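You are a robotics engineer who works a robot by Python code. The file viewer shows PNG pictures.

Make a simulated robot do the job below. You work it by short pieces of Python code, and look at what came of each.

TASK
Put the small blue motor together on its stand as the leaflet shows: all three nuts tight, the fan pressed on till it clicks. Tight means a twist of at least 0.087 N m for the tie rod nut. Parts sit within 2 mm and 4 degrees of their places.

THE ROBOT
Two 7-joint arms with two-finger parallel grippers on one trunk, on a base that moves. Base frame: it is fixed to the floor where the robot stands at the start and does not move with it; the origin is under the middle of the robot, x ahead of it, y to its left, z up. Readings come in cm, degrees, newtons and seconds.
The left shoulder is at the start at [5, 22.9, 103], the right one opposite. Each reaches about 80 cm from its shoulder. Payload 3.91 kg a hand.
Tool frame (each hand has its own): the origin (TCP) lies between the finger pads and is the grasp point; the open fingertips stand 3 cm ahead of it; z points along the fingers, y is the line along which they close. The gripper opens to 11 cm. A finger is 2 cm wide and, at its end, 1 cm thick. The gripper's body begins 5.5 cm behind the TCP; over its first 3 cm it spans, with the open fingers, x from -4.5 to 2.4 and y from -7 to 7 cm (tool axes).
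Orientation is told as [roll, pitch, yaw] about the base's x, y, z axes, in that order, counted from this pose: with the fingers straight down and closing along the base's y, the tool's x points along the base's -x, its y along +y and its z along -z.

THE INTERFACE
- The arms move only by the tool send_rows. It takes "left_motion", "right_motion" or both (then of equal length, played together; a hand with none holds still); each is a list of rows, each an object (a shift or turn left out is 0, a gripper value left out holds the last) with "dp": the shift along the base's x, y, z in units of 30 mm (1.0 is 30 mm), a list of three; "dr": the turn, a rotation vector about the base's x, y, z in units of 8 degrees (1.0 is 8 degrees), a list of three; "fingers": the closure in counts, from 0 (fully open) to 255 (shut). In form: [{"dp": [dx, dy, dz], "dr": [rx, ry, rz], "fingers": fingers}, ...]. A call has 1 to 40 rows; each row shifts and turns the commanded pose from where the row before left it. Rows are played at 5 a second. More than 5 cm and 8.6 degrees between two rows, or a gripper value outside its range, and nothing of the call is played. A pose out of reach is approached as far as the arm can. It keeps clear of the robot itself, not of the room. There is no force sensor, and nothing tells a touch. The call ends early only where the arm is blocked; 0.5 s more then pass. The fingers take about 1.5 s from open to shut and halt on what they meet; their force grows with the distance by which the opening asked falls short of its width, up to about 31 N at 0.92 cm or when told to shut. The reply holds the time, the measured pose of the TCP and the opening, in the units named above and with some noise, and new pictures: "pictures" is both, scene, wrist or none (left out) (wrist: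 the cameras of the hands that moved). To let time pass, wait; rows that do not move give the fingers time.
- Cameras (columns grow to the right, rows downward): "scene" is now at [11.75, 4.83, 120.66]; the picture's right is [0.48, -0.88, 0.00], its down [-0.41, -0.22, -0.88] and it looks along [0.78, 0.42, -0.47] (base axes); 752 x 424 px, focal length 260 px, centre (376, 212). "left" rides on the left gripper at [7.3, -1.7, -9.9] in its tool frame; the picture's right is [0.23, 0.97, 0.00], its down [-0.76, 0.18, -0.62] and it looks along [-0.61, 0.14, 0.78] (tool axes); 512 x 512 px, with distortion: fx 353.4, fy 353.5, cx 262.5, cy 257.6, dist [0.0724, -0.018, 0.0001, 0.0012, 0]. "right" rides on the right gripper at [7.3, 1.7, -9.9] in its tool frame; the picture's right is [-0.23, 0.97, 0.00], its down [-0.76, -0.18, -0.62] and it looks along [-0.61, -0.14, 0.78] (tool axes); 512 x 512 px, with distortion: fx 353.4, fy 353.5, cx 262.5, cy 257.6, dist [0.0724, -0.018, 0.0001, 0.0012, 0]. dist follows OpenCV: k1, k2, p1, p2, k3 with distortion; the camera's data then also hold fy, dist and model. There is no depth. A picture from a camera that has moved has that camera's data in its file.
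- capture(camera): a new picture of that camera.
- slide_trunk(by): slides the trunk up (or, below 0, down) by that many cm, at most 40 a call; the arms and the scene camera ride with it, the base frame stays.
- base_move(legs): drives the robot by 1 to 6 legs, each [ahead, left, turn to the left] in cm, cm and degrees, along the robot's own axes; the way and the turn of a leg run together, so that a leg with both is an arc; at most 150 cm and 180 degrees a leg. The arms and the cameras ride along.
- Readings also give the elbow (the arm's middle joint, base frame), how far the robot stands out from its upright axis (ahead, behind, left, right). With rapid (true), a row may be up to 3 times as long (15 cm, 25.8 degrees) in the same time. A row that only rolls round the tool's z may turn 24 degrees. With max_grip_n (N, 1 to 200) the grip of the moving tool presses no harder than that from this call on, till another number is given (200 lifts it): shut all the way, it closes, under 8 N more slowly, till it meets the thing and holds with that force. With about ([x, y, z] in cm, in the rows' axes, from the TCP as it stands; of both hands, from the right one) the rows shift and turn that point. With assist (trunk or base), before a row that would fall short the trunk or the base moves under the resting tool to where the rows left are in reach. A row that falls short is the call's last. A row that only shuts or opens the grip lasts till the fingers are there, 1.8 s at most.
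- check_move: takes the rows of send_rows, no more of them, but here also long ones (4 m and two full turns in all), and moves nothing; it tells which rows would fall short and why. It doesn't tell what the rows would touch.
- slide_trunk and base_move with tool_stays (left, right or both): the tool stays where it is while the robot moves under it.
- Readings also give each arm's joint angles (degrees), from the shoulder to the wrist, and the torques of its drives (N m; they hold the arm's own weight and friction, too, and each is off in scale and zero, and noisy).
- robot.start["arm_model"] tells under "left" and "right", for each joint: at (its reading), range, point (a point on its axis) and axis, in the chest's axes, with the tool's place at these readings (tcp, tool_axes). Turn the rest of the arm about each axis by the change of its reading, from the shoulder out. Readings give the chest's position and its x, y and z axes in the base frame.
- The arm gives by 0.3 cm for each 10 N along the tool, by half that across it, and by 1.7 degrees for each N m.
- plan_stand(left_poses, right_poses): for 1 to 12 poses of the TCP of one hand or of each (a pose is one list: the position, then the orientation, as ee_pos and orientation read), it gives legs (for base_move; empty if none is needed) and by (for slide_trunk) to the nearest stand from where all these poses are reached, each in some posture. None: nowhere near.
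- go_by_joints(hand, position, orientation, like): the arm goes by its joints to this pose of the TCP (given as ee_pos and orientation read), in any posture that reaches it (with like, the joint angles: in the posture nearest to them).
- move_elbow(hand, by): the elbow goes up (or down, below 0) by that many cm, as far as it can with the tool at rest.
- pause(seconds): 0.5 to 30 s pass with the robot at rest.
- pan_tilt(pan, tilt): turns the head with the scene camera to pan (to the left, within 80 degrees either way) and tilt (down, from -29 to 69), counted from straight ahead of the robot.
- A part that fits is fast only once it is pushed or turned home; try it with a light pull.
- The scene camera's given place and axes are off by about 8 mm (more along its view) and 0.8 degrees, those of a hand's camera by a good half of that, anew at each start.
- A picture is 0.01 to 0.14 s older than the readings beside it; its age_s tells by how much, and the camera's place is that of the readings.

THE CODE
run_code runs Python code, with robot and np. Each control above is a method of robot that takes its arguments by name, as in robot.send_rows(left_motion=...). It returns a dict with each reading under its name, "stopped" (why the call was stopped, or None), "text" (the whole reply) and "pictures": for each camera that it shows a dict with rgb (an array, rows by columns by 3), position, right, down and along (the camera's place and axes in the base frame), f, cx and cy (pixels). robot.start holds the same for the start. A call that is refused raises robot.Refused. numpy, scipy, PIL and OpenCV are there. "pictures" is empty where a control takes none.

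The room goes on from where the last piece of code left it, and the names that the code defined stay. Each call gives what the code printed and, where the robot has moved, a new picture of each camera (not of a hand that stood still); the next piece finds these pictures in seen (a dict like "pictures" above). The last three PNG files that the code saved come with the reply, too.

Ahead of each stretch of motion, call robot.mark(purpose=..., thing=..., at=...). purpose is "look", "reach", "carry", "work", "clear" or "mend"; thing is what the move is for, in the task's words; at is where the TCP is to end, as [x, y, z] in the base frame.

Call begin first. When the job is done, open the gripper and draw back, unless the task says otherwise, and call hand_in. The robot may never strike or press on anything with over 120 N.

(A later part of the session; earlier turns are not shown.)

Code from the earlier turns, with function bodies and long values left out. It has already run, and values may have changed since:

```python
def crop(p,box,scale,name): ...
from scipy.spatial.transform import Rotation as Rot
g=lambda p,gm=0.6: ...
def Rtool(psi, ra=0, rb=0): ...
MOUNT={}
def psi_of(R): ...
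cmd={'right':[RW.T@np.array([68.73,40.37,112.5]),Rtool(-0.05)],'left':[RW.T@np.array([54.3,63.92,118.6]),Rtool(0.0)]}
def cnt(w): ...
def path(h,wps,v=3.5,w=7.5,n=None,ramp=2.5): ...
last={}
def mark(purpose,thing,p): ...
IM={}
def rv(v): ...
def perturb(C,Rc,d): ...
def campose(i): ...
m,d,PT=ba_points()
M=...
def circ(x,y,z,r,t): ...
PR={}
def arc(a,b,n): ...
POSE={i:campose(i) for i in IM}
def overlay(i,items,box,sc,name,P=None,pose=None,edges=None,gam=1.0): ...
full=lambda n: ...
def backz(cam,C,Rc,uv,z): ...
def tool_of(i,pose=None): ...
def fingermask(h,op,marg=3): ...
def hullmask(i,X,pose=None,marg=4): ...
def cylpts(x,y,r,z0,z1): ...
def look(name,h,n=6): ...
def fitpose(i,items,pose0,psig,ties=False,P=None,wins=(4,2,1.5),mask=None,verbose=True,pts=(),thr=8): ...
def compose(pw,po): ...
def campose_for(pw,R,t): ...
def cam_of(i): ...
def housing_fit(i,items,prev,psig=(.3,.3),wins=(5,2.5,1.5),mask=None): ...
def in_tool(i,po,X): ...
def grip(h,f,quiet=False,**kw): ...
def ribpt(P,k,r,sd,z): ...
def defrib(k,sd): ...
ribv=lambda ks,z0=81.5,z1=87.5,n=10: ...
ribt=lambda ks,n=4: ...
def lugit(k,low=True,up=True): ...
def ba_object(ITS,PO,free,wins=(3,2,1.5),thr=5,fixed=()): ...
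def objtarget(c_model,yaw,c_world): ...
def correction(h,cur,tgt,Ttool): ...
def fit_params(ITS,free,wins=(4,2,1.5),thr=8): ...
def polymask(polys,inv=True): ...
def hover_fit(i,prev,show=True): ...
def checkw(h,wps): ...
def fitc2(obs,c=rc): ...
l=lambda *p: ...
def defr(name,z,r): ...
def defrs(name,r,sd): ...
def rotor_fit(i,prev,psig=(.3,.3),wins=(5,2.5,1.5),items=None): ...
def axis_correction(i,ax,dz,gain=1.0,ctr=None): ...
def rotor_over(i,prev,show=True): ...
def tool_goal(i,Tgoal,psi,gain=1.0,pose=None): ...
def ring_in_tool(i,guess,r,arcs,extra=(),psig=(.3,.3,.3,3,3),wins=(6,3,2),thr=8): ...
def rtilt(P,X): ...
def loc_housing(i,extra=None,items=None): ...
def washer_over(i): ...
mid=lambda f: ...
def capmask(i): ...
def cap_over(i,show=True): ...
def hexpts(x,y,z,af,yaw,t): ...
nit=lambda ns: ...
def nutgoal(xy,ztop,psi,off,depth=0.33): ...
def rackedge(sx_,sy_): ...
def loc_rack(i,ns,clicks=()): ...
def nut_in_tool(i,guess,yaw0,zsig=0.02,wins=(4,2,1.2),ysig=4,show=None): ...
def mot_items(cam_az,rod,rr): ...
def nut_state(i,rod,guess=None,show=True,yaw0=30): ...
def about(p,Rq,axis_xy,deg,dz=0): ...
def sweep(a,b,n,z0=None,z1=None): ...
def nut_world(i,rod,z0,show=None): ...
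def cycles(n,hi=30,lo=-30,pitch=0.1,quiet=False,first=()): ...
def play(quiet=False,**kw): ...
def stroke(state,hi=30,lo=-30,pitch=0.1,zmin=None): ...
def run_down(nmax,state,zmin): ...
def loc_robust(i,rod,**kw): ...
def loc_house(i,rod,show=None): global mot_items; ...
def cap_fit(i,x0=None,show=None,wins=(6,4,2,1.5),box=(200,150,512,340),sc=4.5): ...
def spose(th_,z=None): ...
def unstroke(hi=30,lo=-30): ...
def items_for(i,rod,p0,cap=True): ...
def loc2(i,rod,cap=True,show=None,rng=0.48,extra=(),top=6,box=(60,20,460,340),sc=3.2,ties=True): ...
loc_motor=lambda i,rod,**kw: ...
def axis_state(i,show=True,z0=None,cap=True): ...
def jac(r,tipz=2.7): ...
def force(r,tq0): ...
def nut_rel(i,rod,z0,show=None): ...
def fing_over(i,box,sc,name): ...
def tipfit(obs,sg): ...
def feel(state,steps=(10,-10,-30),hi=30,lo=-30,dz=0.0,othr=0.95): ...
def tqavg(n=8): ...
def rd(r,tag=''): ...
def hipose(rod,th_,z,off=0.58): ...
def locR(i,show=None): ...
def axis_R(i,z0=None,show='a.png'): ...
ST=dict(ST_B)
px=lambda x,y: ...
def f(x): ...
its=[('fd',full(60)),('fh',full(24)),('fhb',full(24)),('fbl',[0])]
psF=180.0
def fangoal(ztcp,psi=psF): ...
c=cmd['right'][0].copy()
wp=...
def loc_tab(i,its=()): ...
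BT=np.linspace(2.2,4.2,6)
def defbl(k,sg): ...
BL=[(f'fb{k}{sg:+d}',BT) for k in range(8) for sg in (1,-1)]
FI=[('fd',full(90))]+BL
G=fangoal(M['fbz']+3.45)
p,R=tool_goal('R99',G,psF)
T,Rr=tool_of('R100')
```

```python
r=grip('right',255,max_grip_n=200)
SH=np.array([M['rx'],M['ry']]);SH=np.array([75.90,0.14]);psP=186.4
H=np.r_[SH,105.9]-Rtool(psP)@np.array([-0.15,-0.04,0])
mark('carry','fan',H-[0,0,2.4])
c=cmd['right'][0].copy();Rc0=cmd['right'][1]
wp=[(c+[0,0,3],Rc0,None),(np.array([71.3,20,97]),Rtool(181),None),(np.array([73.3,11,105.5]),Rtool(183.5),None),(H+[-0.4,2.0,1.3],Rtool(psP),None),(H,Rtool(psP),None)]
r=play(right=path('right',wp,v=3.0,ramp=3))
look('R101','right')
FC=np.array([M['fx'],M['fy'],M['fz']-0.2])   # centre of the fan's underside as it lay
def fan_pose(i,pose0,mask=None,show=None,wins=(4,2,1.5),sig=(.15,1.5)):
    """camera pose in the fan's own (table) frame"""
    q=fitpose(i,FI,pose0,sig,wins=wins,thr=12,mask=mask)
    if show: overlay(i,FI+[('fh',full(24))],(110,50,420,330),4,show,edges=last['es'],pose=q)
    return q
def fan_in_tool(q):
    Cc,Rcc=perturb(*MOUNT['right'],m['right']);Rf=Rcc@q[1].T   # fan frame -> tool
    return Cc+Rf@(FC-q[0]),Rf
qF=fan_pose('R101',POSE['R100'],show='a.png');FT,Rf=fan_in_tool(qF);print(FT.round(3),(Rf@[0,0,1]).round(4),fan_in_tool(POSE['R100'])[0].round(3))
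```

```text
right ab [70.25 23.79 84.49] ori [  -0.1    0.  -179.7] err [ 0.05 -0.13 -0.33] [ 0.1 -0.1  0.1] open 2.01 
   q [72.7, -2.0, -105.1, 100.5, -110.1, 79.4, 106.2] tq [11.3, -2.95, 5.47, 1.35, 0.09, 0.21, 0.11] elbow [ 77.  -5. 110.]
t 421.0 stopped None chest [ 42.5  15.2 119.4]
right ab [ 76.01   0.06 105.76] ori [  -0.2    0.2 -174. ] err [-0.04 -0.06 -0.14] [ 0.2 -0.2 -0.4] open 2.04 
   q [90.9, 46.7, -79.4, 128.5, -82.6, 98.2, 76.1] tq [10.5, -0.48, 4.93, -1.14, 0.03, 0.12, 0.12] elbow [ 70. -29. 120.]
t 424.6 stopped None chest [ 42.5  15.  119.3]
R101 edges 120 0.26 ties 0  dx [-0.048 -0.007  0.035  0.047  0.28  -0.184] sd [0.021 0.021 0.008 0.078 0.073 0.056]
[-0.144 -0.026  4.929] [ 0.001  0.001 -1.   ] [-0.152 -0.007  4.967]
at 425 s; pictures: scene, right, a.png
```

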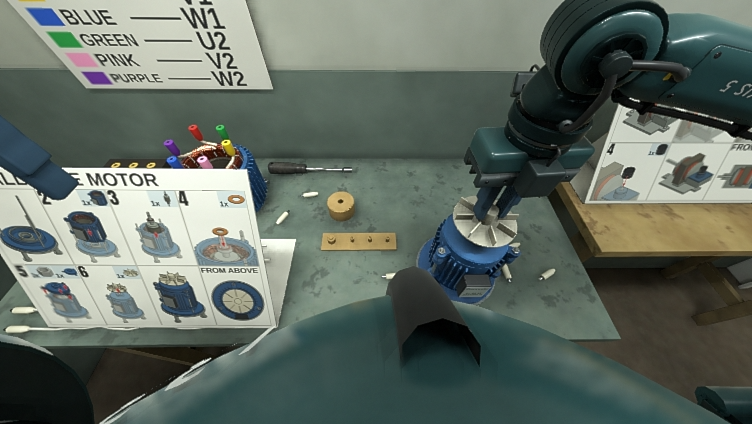

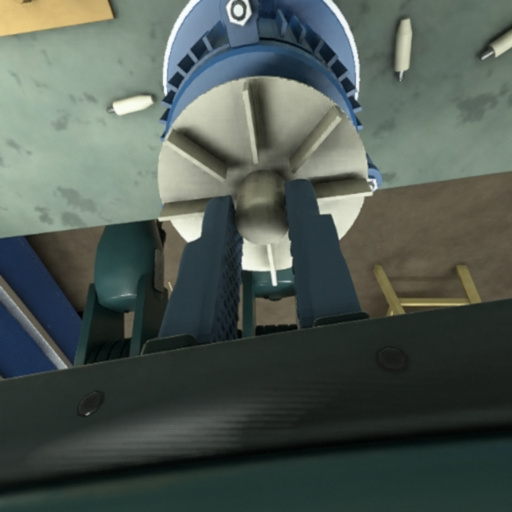

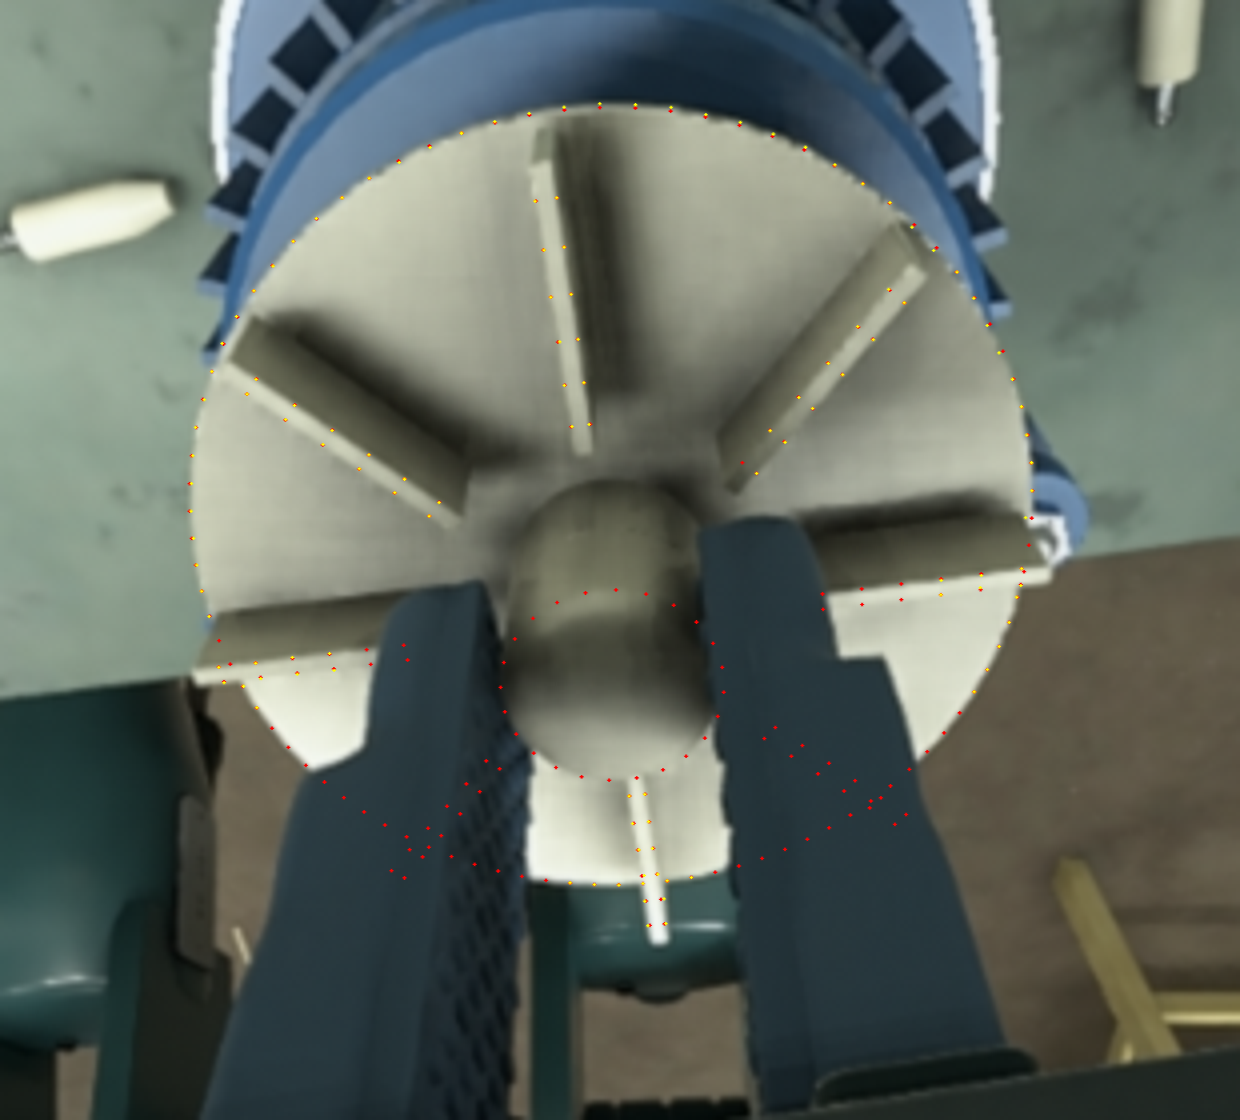

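```python
M.update(ux=75.9,uy=0.14,uz=99.8,ur=0.4)
PR['ut']=lambda P,t,C:circ(P['ux'],P['uy'],P['uz'],P['ur'],np.radians(t))
for grp in (['R84','R85','R86','R87'],['R88','R91','R92','R93']):
    Es=fit_params({k:[('ut',full(36))] for k in grp},['ux','uy','uz','ur'],wins=(4,2,1.2),thr=20)
overlay('R93',[('ut',full(36))],(90,0,200,80),9,'b.png',edges=Es['R93'])
def loc_fanheld(i,show=None):
    IM[i]['mask']=fingermask('right',IM[i]['open']);d[i]=np.zeros(6);p0=campose(i);T,Rr=tool_of(i,p0)
    pts=np.array([T+Rr@[FT[0]+4.6*np.cos(a),FT[1]+4.6*np.sin(a),z] for a in np.linspace(0,6.28,48) for z in (FT[2],FT[2]-0.25)]+[T+Rr@[FT[0]+4.6*np.cos(a),FT[1]+4.6*np.sin(a),FT[2]-1.5] for a in np.linspace(0,6.28,48)])
    keep=IM[i]['mask'].copy();IM[i]['mask']=keep|hullmask(i,pts,pose=p0,marg=2)
    ex=ribt([k for k in (2,3,4,5,6,7,8,9,-2,-3,-4,-5,-6,-7,-8,-9)])+[('fl',arc(-110,110,60)),('tipB',full(12))]
    out=loc2(i,'B',extra=ex,show=show,box=(60,0,460,300),rng=0.32);IM[i]['mask']=keep
    return out
T,Rr=loc_fanheld('R101',show='a.png');print(T.round(3),psi_of(Rr).round(2),'fan bottom - shaft tip',(T+Rr@FT-[M['ux'],M['uy'],M['uz']]).round(3))
```

```text
n 119 mad 0.28759888347480156 ux=75.862±0.001, uy=0.139±0.001, uz=99.738±0.004, ur=0.369±0.001
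n 121 mad 0.2896229076649426 ux=75.867±0.001, uy=0.138±0.001, uz=99.718±0.004, ur=0.369±0.001
cands [(217, [0.07, -0.07, 0.02]), (217, [0.07, -0.07, 0.02]), (217, [0.07, -0.07, 0.02])] of 241
R101 edges 244 0.24 ties 9 0.58 dx [-0.01  -0.01  -0.001  0.012 -0.059  0.051] sd [0.009 0.009 0.009 0.018 0.023 0.018]
[ 76.075   0.02  105.593] [  -0.17    0.23 -174.04] fan bottom - shaft tip [ 0.081 -0.09   0.946]
at 425 s; pictures: b.png, a.png
```

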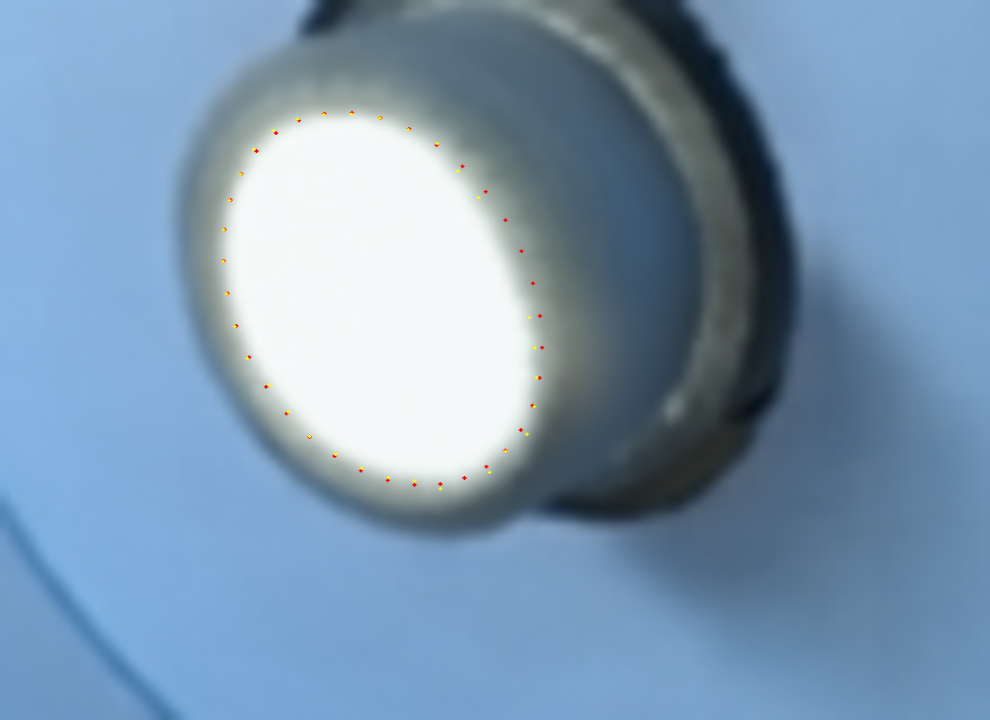

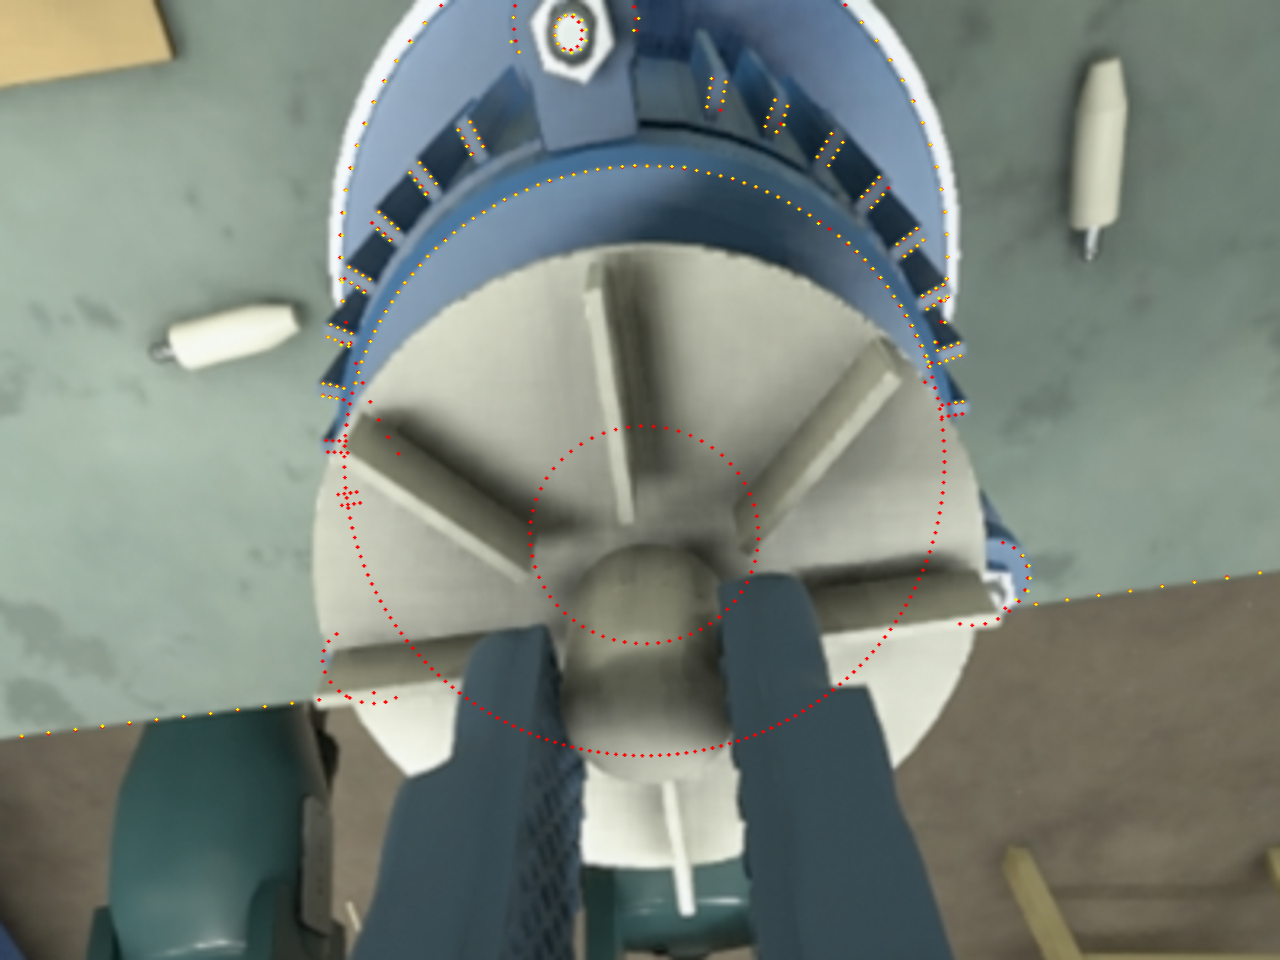

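```python
TIP=np.array([75.87,0.138,99.77])
def fan_goal(i,dz):
    Tg=TIP+[0,0,dz]-Rtool(psP)@FT
    return tool_goal(i,Tg,psP)
p,R=fan_goal('R101',0.2);print(p-cmd['right'][0])
r=play(right=path('right',[(p,R,None)],v=0.4))
look('R102','right');T,Rr=loc_fanheld('R102');print(T.round(3),psi_of(Rr).round(2),'fan bottom - shaft tip',(T+Rr@FT-TIP).round(3));tq0=tqavg(3)
```

```text
[-0.059  0.108 -0.694]
right ab [ 76.08   0.12 105.07] ori [   0.1   -0.2 -173.4] err [ 0.09 -0.11 -0.14] [ 0.1 -0.  -0.2] open 2.04 
   q [90.2, 46.5, -79.9, 128.5, -83.4, 98.0, 75.7] tq [10.71, -1.36, 5.38, -1.42, 0.07, 0.16, 0.03] elbow [ 70. -29. 120.]
t 425.9 stopped None chest [ 42.4  15.  119.3]
cands [(225, [-0.07, -0.11, -0.08]), (225, [-0.07, -0.11, -0.08]), (225, [-0.07, -0.11, -0.08])] of 242
R102 edges 248 0.24 ties 10 0.82 dx [-0.012 -0.01  -0.002  0.087 -0.108  0.072] sd [0.008 0.009 0.008 0.022 0.023 0.019]
[ 76.033   0.021 104.99 ] [   0.08   -0.11 -173.61] fan bottom - shaft tip [ 0.009 -0.115  0.291]
mean [10.777 -0.73   5.14  -1.217  0.063  0.123  0.057  2.04  75.7  ] sd [0.2  0.3  0.28 0.06 0.04 0.05 0.04 0.   0.  ] psi -173.4
at 427 s; pictures: scene, right
```

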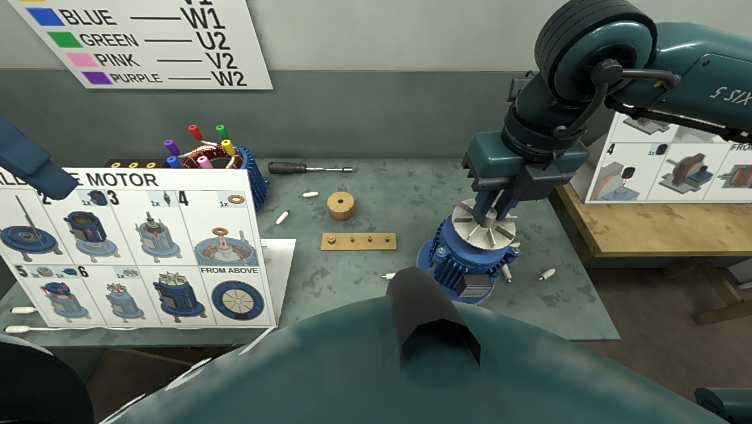

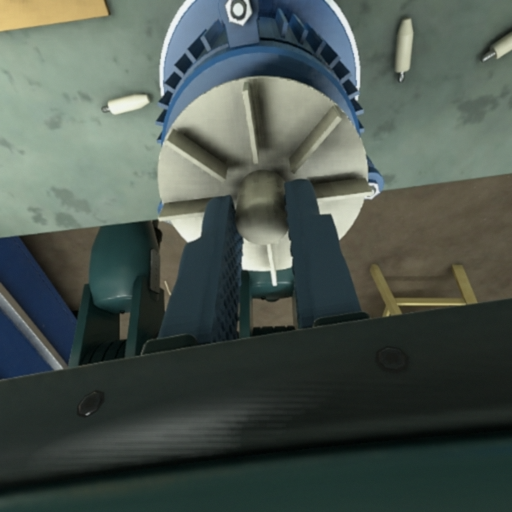

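```python
c=cmd['right'][0].copy();Rc0=cmd['right'][1]
r=play(right=[(c+[0,0.11,-0.05],Rc0,None),(c+[0,0.12,-0.15],Rc0,None),(c+[0,0.11,-0.33],Rc0,None),(c+[0,0.11,-0.52],Rc0,None),(c+[0,0.11,-0.7],Rc0,None)])
def fan_state(i,n=3):
    look(i,'right');T,Rr=loc_fanheld(i);global FT
    FT,Rf=fan_in_tool(fan_pose(i,qF,wins=(3,2,1.5)))
    a=tqavg(n);print('TCP',T.round(3),'true-cmd',(T-cmd['right'][0]).round(3),psi_of(Rr).round(2),'in tool',FT.round(3),'axis',(Rr@Rf@[0,0,1]).round(3),'\nfan bottom - shaft tip',(T+Rr@FT-TIP).round(3))
    rr=dict(last['r']);rr['right_joint torques']=a[:7];print('force',force(rr,tq0[:7])[0].round(1))
fan_state('R103')
```

```text
right ab [ 75.89   0.28 104.43] ori [   0.1   -0.2 -173.4] err [-0.1  -0.06 -0.08] [ 0.1 -0.  -0.2] open 2.04 
   q [89.4, 46.4, -80.6, 128.6, -84.5, 97.5, 75.8] tq [10.44, -0.09, 4.95, -0.7, -0.02, -0.04, 0.09] elbow [ 70. -28. 120.]
t 428.6 stopped None chest [ 42.5  15.  119.3]
cands [(215, [0.03, -0.02, 0.06]), (215, [0.03, -0.02, 0.06]), (215, [0.03, -0.02, 0.06])] of 249
R103 edges 245 0.24 ties 10 0.66 dx [-0.016 -0.015 -0.001  0.039 -0.082  0.111] sd [0.008 0.008 0.008 0.02  0.023 0.018]
R103 edges 122 0.25 ties 0  dx [ 0.02  -0.012  0.007 -0.043 -0.078 -0.044] sd [0.021 0.021 0.008 0.078 0.072 0.059]
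mean [11.203 -0.537  5.09  -1.137  0.05   0.087  0.087  2.04  75.8  ] sd [0.35 0.26 0.21 0.44 0.02 0.05 0.01 0.   0.  ] psi -173.4
TCP [ 76.044   0.161 104.288] true-cmd [ 0.05  -0.173 -0.218] [   0.13   -0.15 -173.58] in tool [-0.138 -0.02   4.921] axis [0.003 0.004 1.   ] 
fan bottom - shaft tip [ 0.023  0.015 -0.403]
force [-0.  -0.1 -0.5]
at 430 s; pictures: scene, right
```

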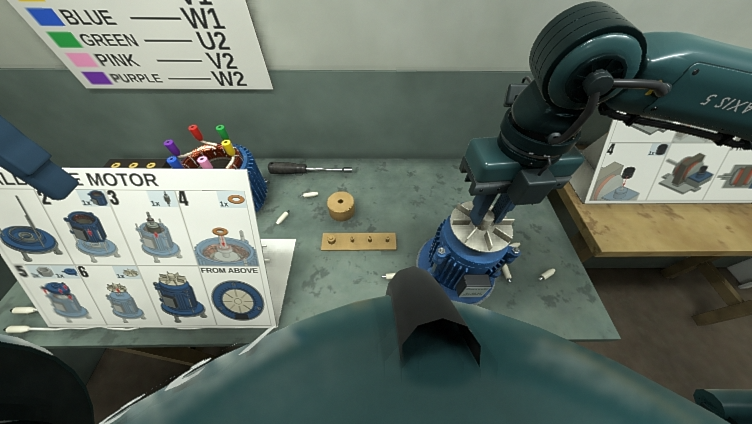

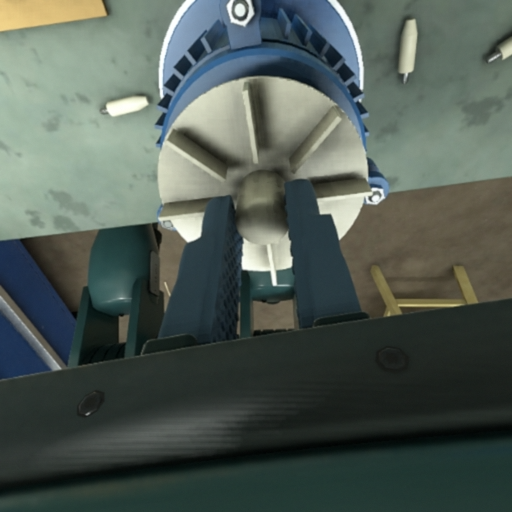

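```python
c=cmd['right'][0].copy()
mark('work','fan',c-[0,0,1.2])
r=play(right=path('right',[(c+[-0.01,0,-1.3],Rc0,None)],v=0.25))
fan_state('R104')
```

```text
right ab [ 75.86   0.15 103.45] ori [   0.1   -0.1 -173.4] err [-0.12 -0.18  0.24] [ 0.1 -0.1 -0.2] open 2.04 
   q [88.0, 46.6, -82.2, 128.9, -87.0, 96.0, 75.7] tq [8.18, -1.39, 3.01, -0.44, 0.13, -0.51, 0.12] elbow [ 70. -29. 119.]
t 432.0 stopped None chest [ 42.3  15.1 119.9]
cands [(227, [0.0, -0.07, 0.04]), (227, [0.0, -0.07, 0.04]), (227, [0.0, -0.07, 0.04])] of 258
R104 edges 255 0.26 ties 8 0.84 dx [-0.012 -0.015 -0.003 -0.01  -0.138  0.142] sd [0.008 0.008 0.007 0.021 0.025 0.018]
R104 edges 121 0.29 ties 0  dx [-0.006 -0.037  0.005 -0.144  0.005  0.001] sd [0.022 0.021 0.009 0.081 0.076 0.062]
mean [ 7.807 -1.307  2.953 -0.687  0.027 -0.7    0.067  2.04  75.7  ] sd [0.05 0.24 0.16 0.14 0.05 0.03 0.02 0.   0.  ] psi -173.37
TCP [ 76.026   0.153 103.37 ] true-cmd [ 0.042 -0.182  0.165] [   0.16   -0.05 -173.61] in tool [-0.135 -0.019  4.921] axis [-0.001  0.002  1.   ] 
fan bottom - shaft tip [ 0.017  0.005 -1.321]
force [-0.4 -3.6 10.5]
at 433 s; pictures: scene, right
```

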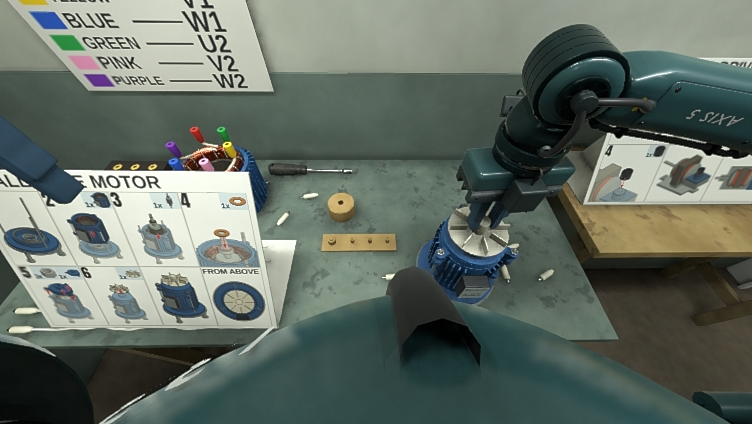

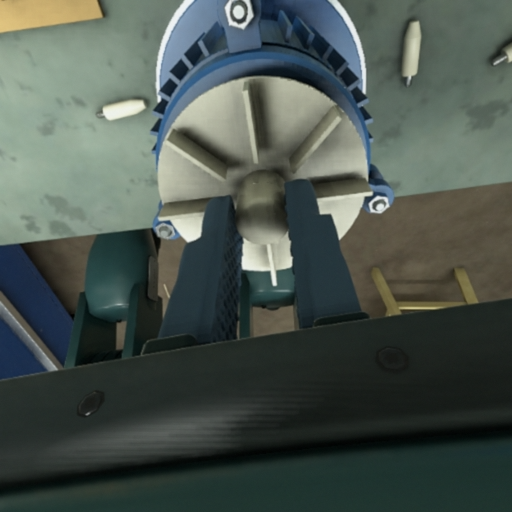

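```python
c=cmd['right'][0].copy()
r=play(right=path('right',[(c+[0,-0.04,-0.6],Rc0,None)],v=0.2))
fan_state('R105',2)
```

```text
right ab [ 75.85   0.16 103.44] ori [   0.2    0.1 -173.3] err [-0.14 -0.14  0.83] [ 0.  -0.3 -0.1] open 2.04 
   q [87.9, 46.7, -82.2, 129.0, -87.2, 95.9, 75.6] tq [3.36, -0.55, -0.86, -0.04, -0.27, -0.69, 0.04] elbow [ 70. -29. 119.]
t 434.7 stopped None chest [ 42.3  15.2 119.8]
cands [(232, [0.15, -0.07, -0.03]), (232, [0.15, -0.07, -0.03]), (232, [0.15, -0.07, -0.03])] of 261
R105 edges 254 0.24 ties 8 0.89 dx [-0.011 -0.015 -0.002 -0.064 -0.077  0.081] sd [0.008 0.009 0.007 0.023 0.025 0.018]
R105 edges 120 0.31 ties 0  dx [-0.009  0.016  0.013  0.057  0.036 -0.052] sd [0.022 0.022 0.009 0.081 0.076 0.063]
mean [ 4.1   -1.23  -0.455 -0.665 -0.15  -0.575  0.105  2.04  75.6  ] sd [0.08 0.1  0.05 0.03 0.02 0.02 0.04 0.   0.  ] psi -173.4
TCP [ 76.009   0.148 103.366] true-cmd [ 0.025 -0.146  0.761] [   0.16    0.15 -173.6 ] in tool [-0.138 -0.023  4.921] axis [-0.001  0.002  1.   ] 
fan bottom - shaft tip [ 0.014  0.005 -1.325]
force [-1.2 -3.  23.6]
at 436 s; pictures: scene
```

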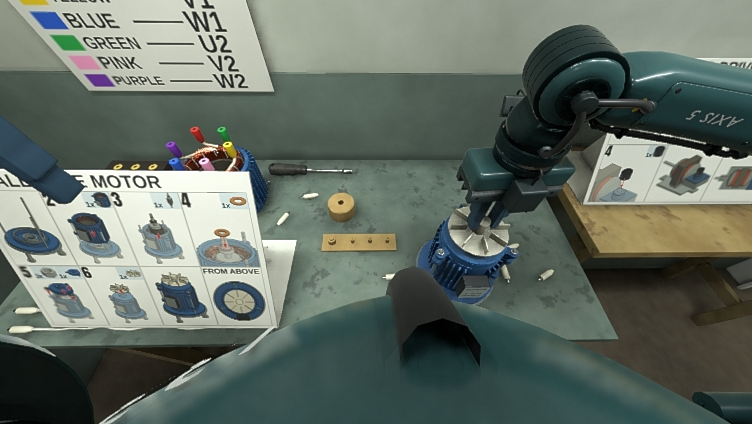

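```python
def ringov(i,zs,name,box,sc):
    PR['_r']=lambda P,t,C:np.vstack([circ(75.87,0.138,z,r_,np.radians(t)) for z,r_ in zs])
    overlay(i,[('_r',full(40))],box,sc,name,gam=0.8)
ringov('R87',[(98.445,0.5),(98.445,0.6),(98.235,0.667)],'a.png',(45,35,140,120),12)
crop(g(IM['R87'],0.8),(45,35,140,120),12,'b.png')
ringov('R44',[(98.445,0.5),(98.445,0.6),(99.77,0.4)],'c.png',(200,130,330,270),8)
```

```text
at 436 s; pictures: a.png, b.png, c.png
```

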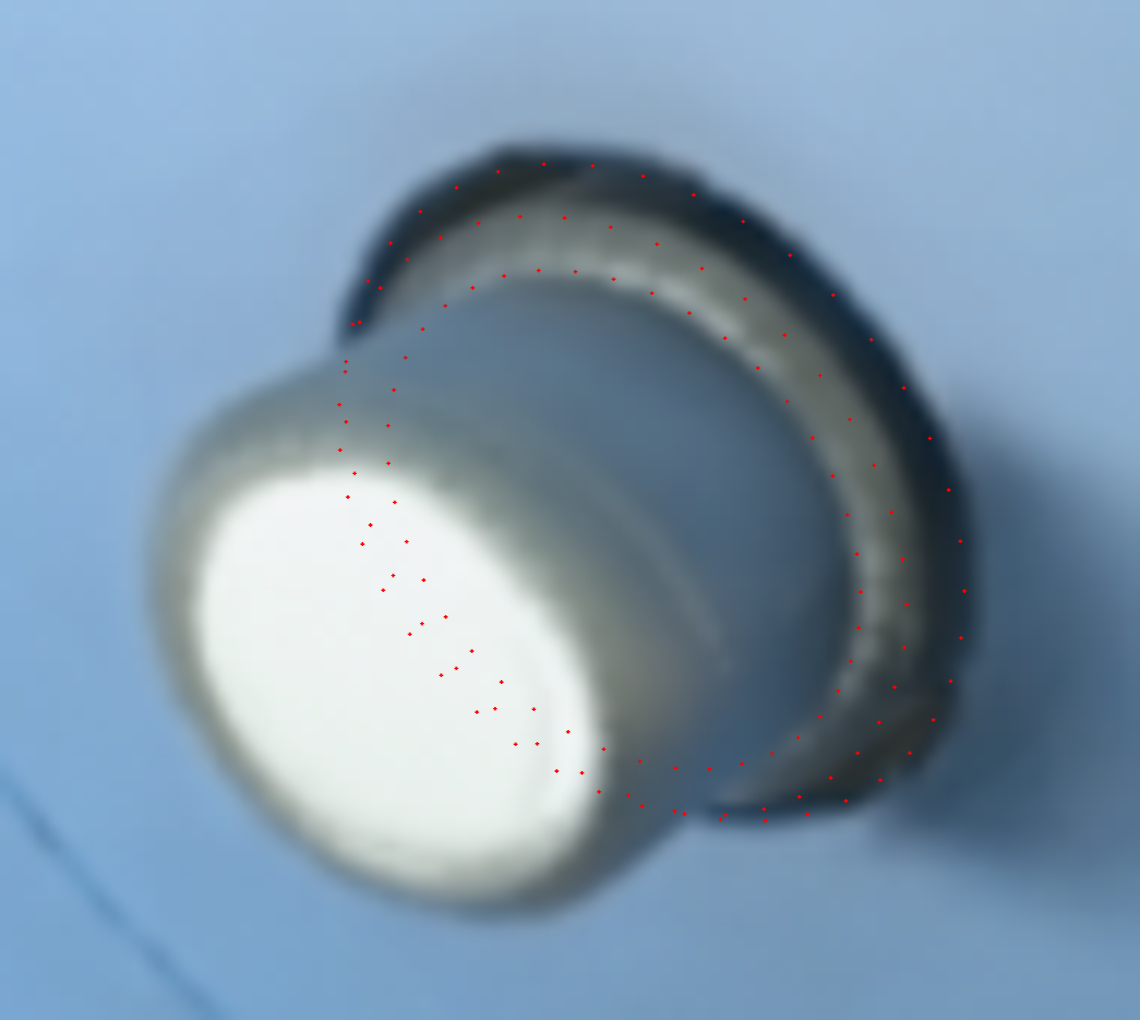

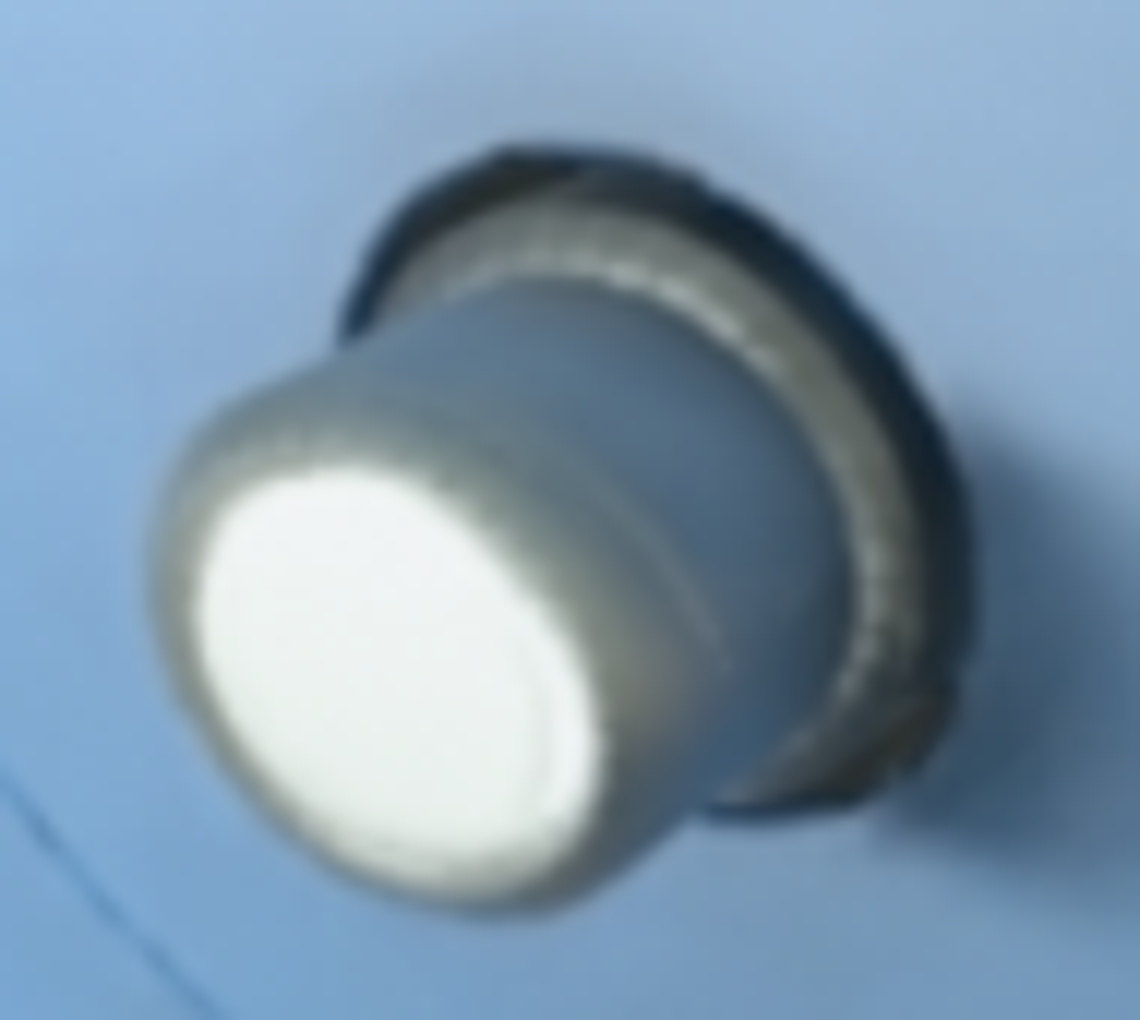

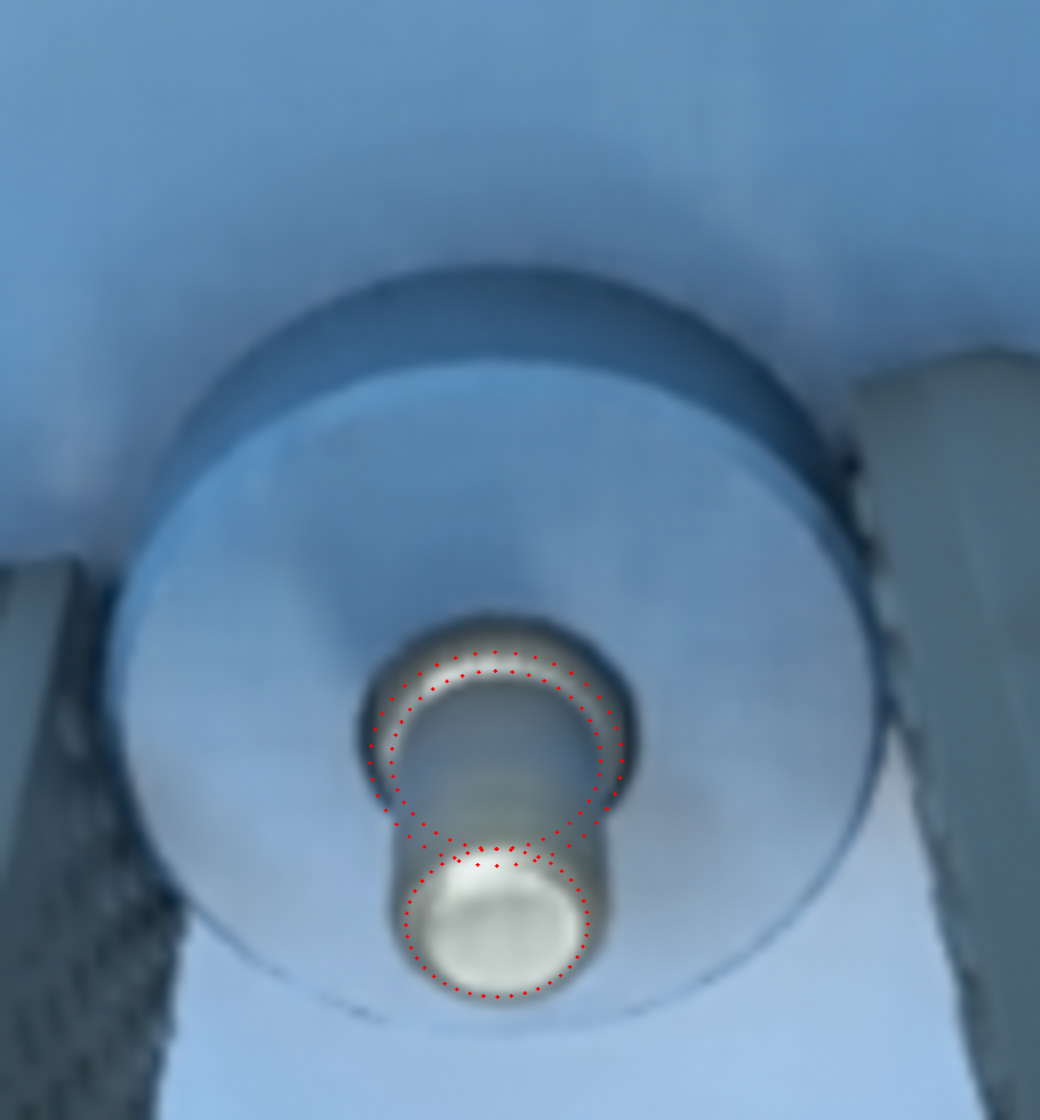

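```python
c=cmd['right'][0].copy()
r=play(right=path('right',[(c+[0,-0.04,1.22],Rc0,None)],v=0.3))
fan_state('R106',4)
```

```text
right ab [ 75.88   0.13 103.48] ori [   0.    -0.1 -173.4] err [-0.11 -0.13 -0.35] [ 0.2 -0.1 -0.2] open 2.04 
   q [88.0, 46.7, -81.9, 129.1, -86.8, 96.0, 75.6] tq [12.22, 0.39, 6.86, -1.38, 0.15, 0.2, -0.01] elbow [ 70. -29. 119.]
t 437.4 stopped None chest [ 42.5  15.1 119.8]
cands [(229, [0.01, -0.11, -0.01]), (229, [0.01, -0.11, -0.01]), (229, [0.01, -0.11, -0.01])] of 257
R106 edges 249 0.27 ties 8 0.78 dx [-0.014 -0.015  0.001  0.045 -0.066  0.134] sd [0.009 0.009 0.007 0.023 0.027 0.019]
R106 edges 121 0.26 ties 0  dx [-0.012 -0.003  0.016 -0.01   0.05  -0.037] sd [0.022 0.021 0.008 0.078 0.075 0.061]
mean [12.64  -0.338  6.85  -0.845  0.005  0.22   0.045  2.04  75.6  ] sd [0.2  0.24 0.33 0.42 0.05 0.03 0.02 0.   0.  ] psi -173.4
TCP [ 76.045   0.122 103.402] true-cmd [ 0.061 -0.133 -0.424] [   0.02   -0.09 -173.58] in tool [-0.134 -0.023  4.916] axis [ 0.003 -0.     1.   ] 
fan bottom - shaft tip [ 0.031 -0.011 -1.283]
force [ 0.1  0.5 -6.6]
at 439 s; pictures: scene
```

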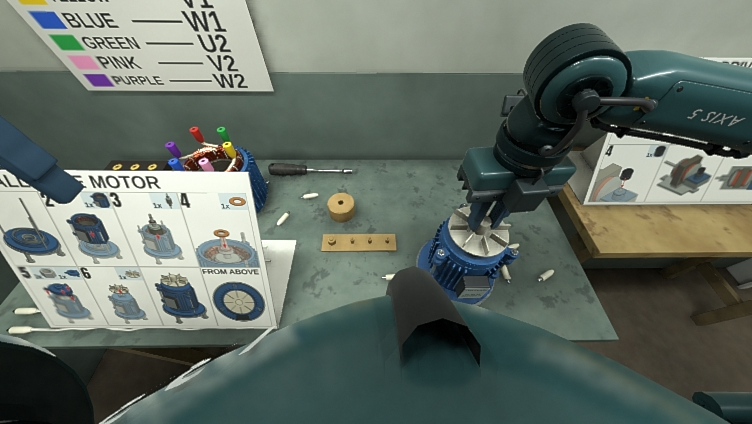

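```python
c=cmd['right'][0].copy();E=np.array([76.5,-9.0,114.0])
mark('clear','fan',E)
r=play(right=[(c+[0,0,-0.25],Rc0,None),(c+[0,0,-0.25],Rc0,cnt(3.4))],quiet=True)
wp=[(c+[0,0,3.5],Rc0,cnt(5)),(np.array([76.2,-2.5,111.5]),Rtool(190),cnt(8.5)),(E,Rtool(200),0)]
checkw('right',[w[:2] for w in wp])
r=play(right=path('right',wp,v=2.5,ramp=3))
look('R107','right');look('S107','scene',n=12)
crop(g(IM['S107'],0.85),(405,185,545,320),7.5,'a.png');crop(g(IM['R107'],0.85),(0,0,512,380),2.6,'b.png')
```

```text
every row is in reach
right ab [ 76.32  -9.03 113.88] ori [  -0.2    0.3 -160.1] err [-0.18 -0.03 -0.12] [ 0.3 -0.2 -0.1] open 10.84 
   q [101.1, 62.0, -74.3, 124.5, -70.7, 107.2, 46.3] tq [8.55, -1.17, 4.6, -1.87, 0.01, 0.14, 0.04] elbow [ 63. -34. 123.]
t 442.5 stopped None chest [ 42.3  15.1 119.6]
at 443 s; pictures: scene, right, a.png, b.png
```

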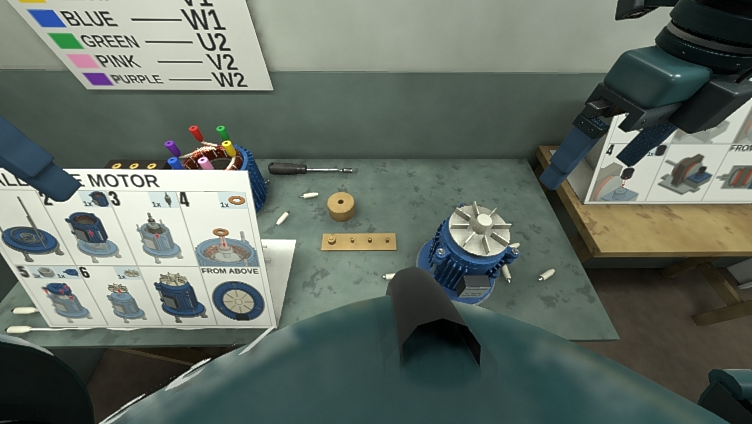

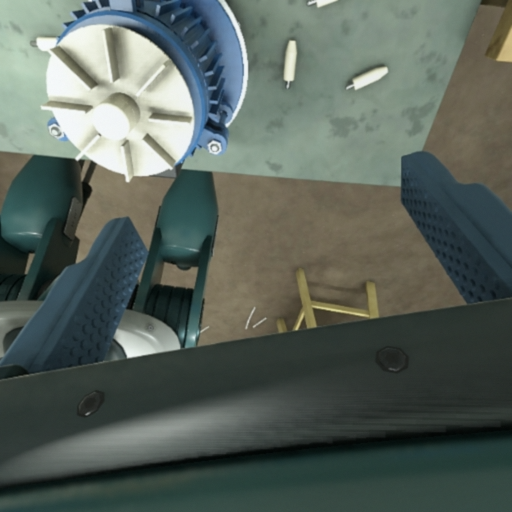

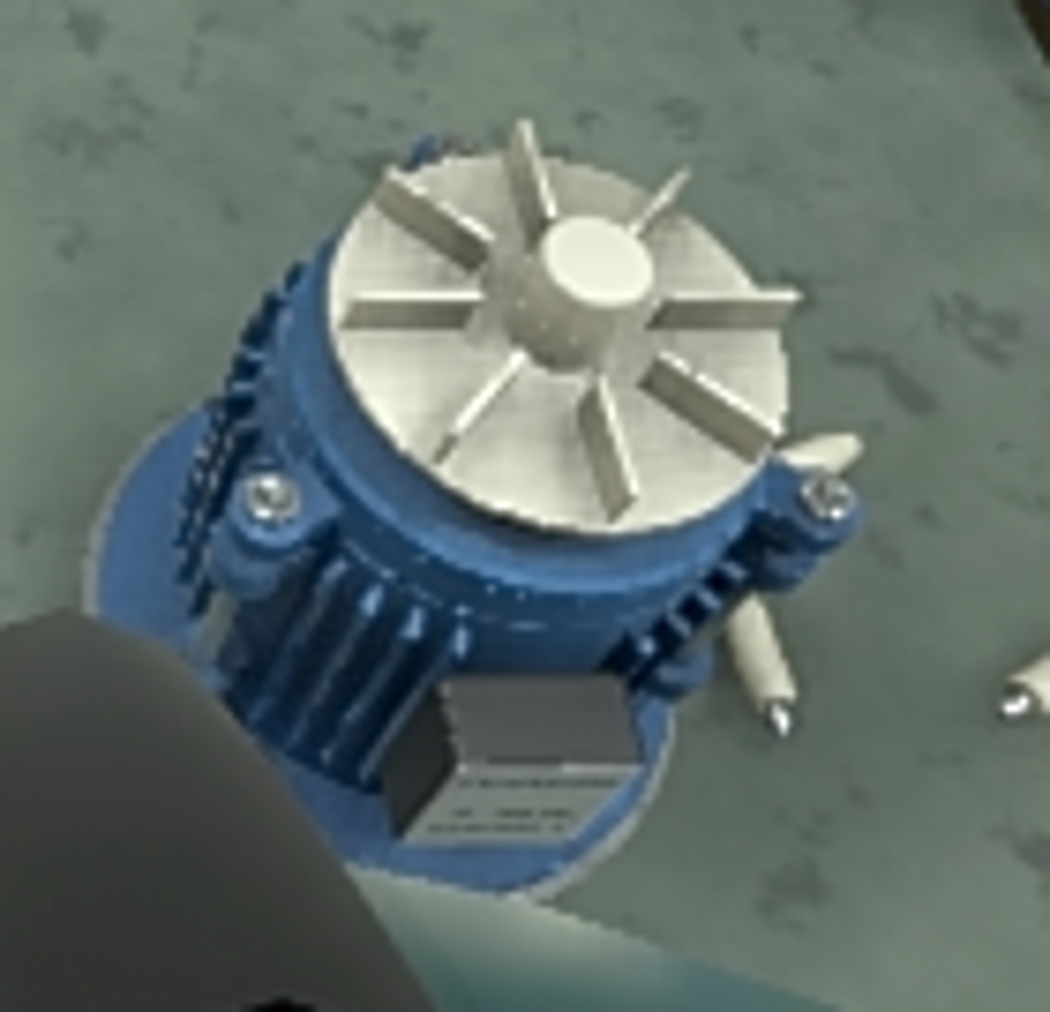

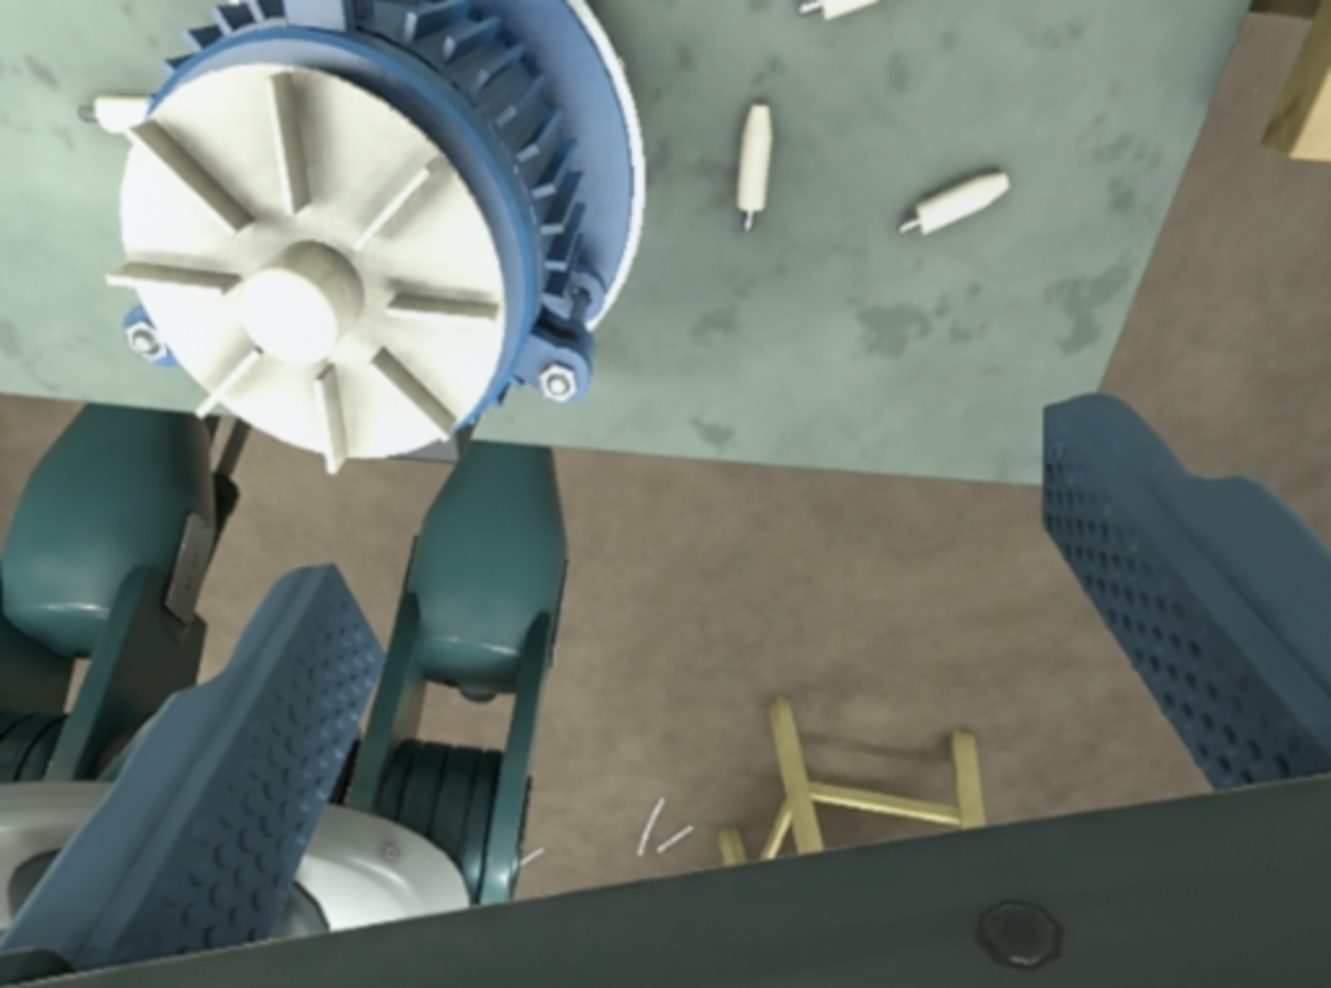

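```python
i='R107';d[i]=np.zeros(6);p0=campose(i);keep=IM[i]['mask'].copy()
IM[i]['mask']=keep|hullmask(i,cylpts(75.87,0.14,4.65,98.4,100.0),pose=p0,marg=2)
T,Rr=loc2(i,'R',extra=ribt([-2,-3,-4,-5,-6,-7,-8,-9,2,3,4]),show='a.png',box=(20,0,320,230),sc=4);IM[i]['mask']=keep
C,Rc=POSE[i];Q=rv([0,0,-6.6]);P0=np.array([75.87,0.138,98.445])
q=fitpose(i,FI,(FC+Q@(C-P0),Q@Rc),(.3,1.5),wins=(4,2,1.5),thr=12)
Rw=Rc@q[1].T;print('fan underside',(C+Rw@(FC-q[0])).round(3),'axis',(Rw@[0,0,1]).round(4),'blade angle',round(M['fa']+Rot.from_matrix(Rw).as_rotvec(degrees=True)[2],1))
overlay(i,FI,(20,0,320,230),4,'b.png',pose=q)
for rod in 'LR': nut_world(i,rod,96.53)
for rod in 'LRB':
    try: nut_world('R105',rod,96.53)
    except Exception as e: print(rod,e)
```

```text
cands [(344, [-0.0, -0.13, -0.03]), (344, [-0.0, -0.13, -0.03]), (344, [-0.0, -0.13, -0.03])] of 376
R107 edges 381 0.22 ties 14 0.42 dx [-0.036  0.036 -0.033  0.019  0.08   0.057] sd [0.017 0.016 0.012 0.023 0.028 0.022]
R107 edges 159 0.2 ties 0  dx [-0.046  0.028 -0.018  0.141  0.149 -0.209] sd [0.043 0.048 0.028 0.103 0.09  0.071]
fan underside [75.862  0.118 98.429] axis [0.002 0.    1.   ] blade angle 45.8
nut top 96.393 gap over lug -0.137 flats 27.9 n 23 mad 0.19
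nut top 96.567 gap over lug 0.037 flats 44.6 n 24 mad 0.09
nut top 96.507 gap over lug -0.023 flats 30.6 n 24 mad 0.14
nut top 96.549 gap over lug 0.019 flats 41.9 n 24 mad 0.17
nut top 96.334 gap over lug -0.196 flats 38.8 n 15 mad 0.31
at 443 s; pictures: a.png, b.png
```

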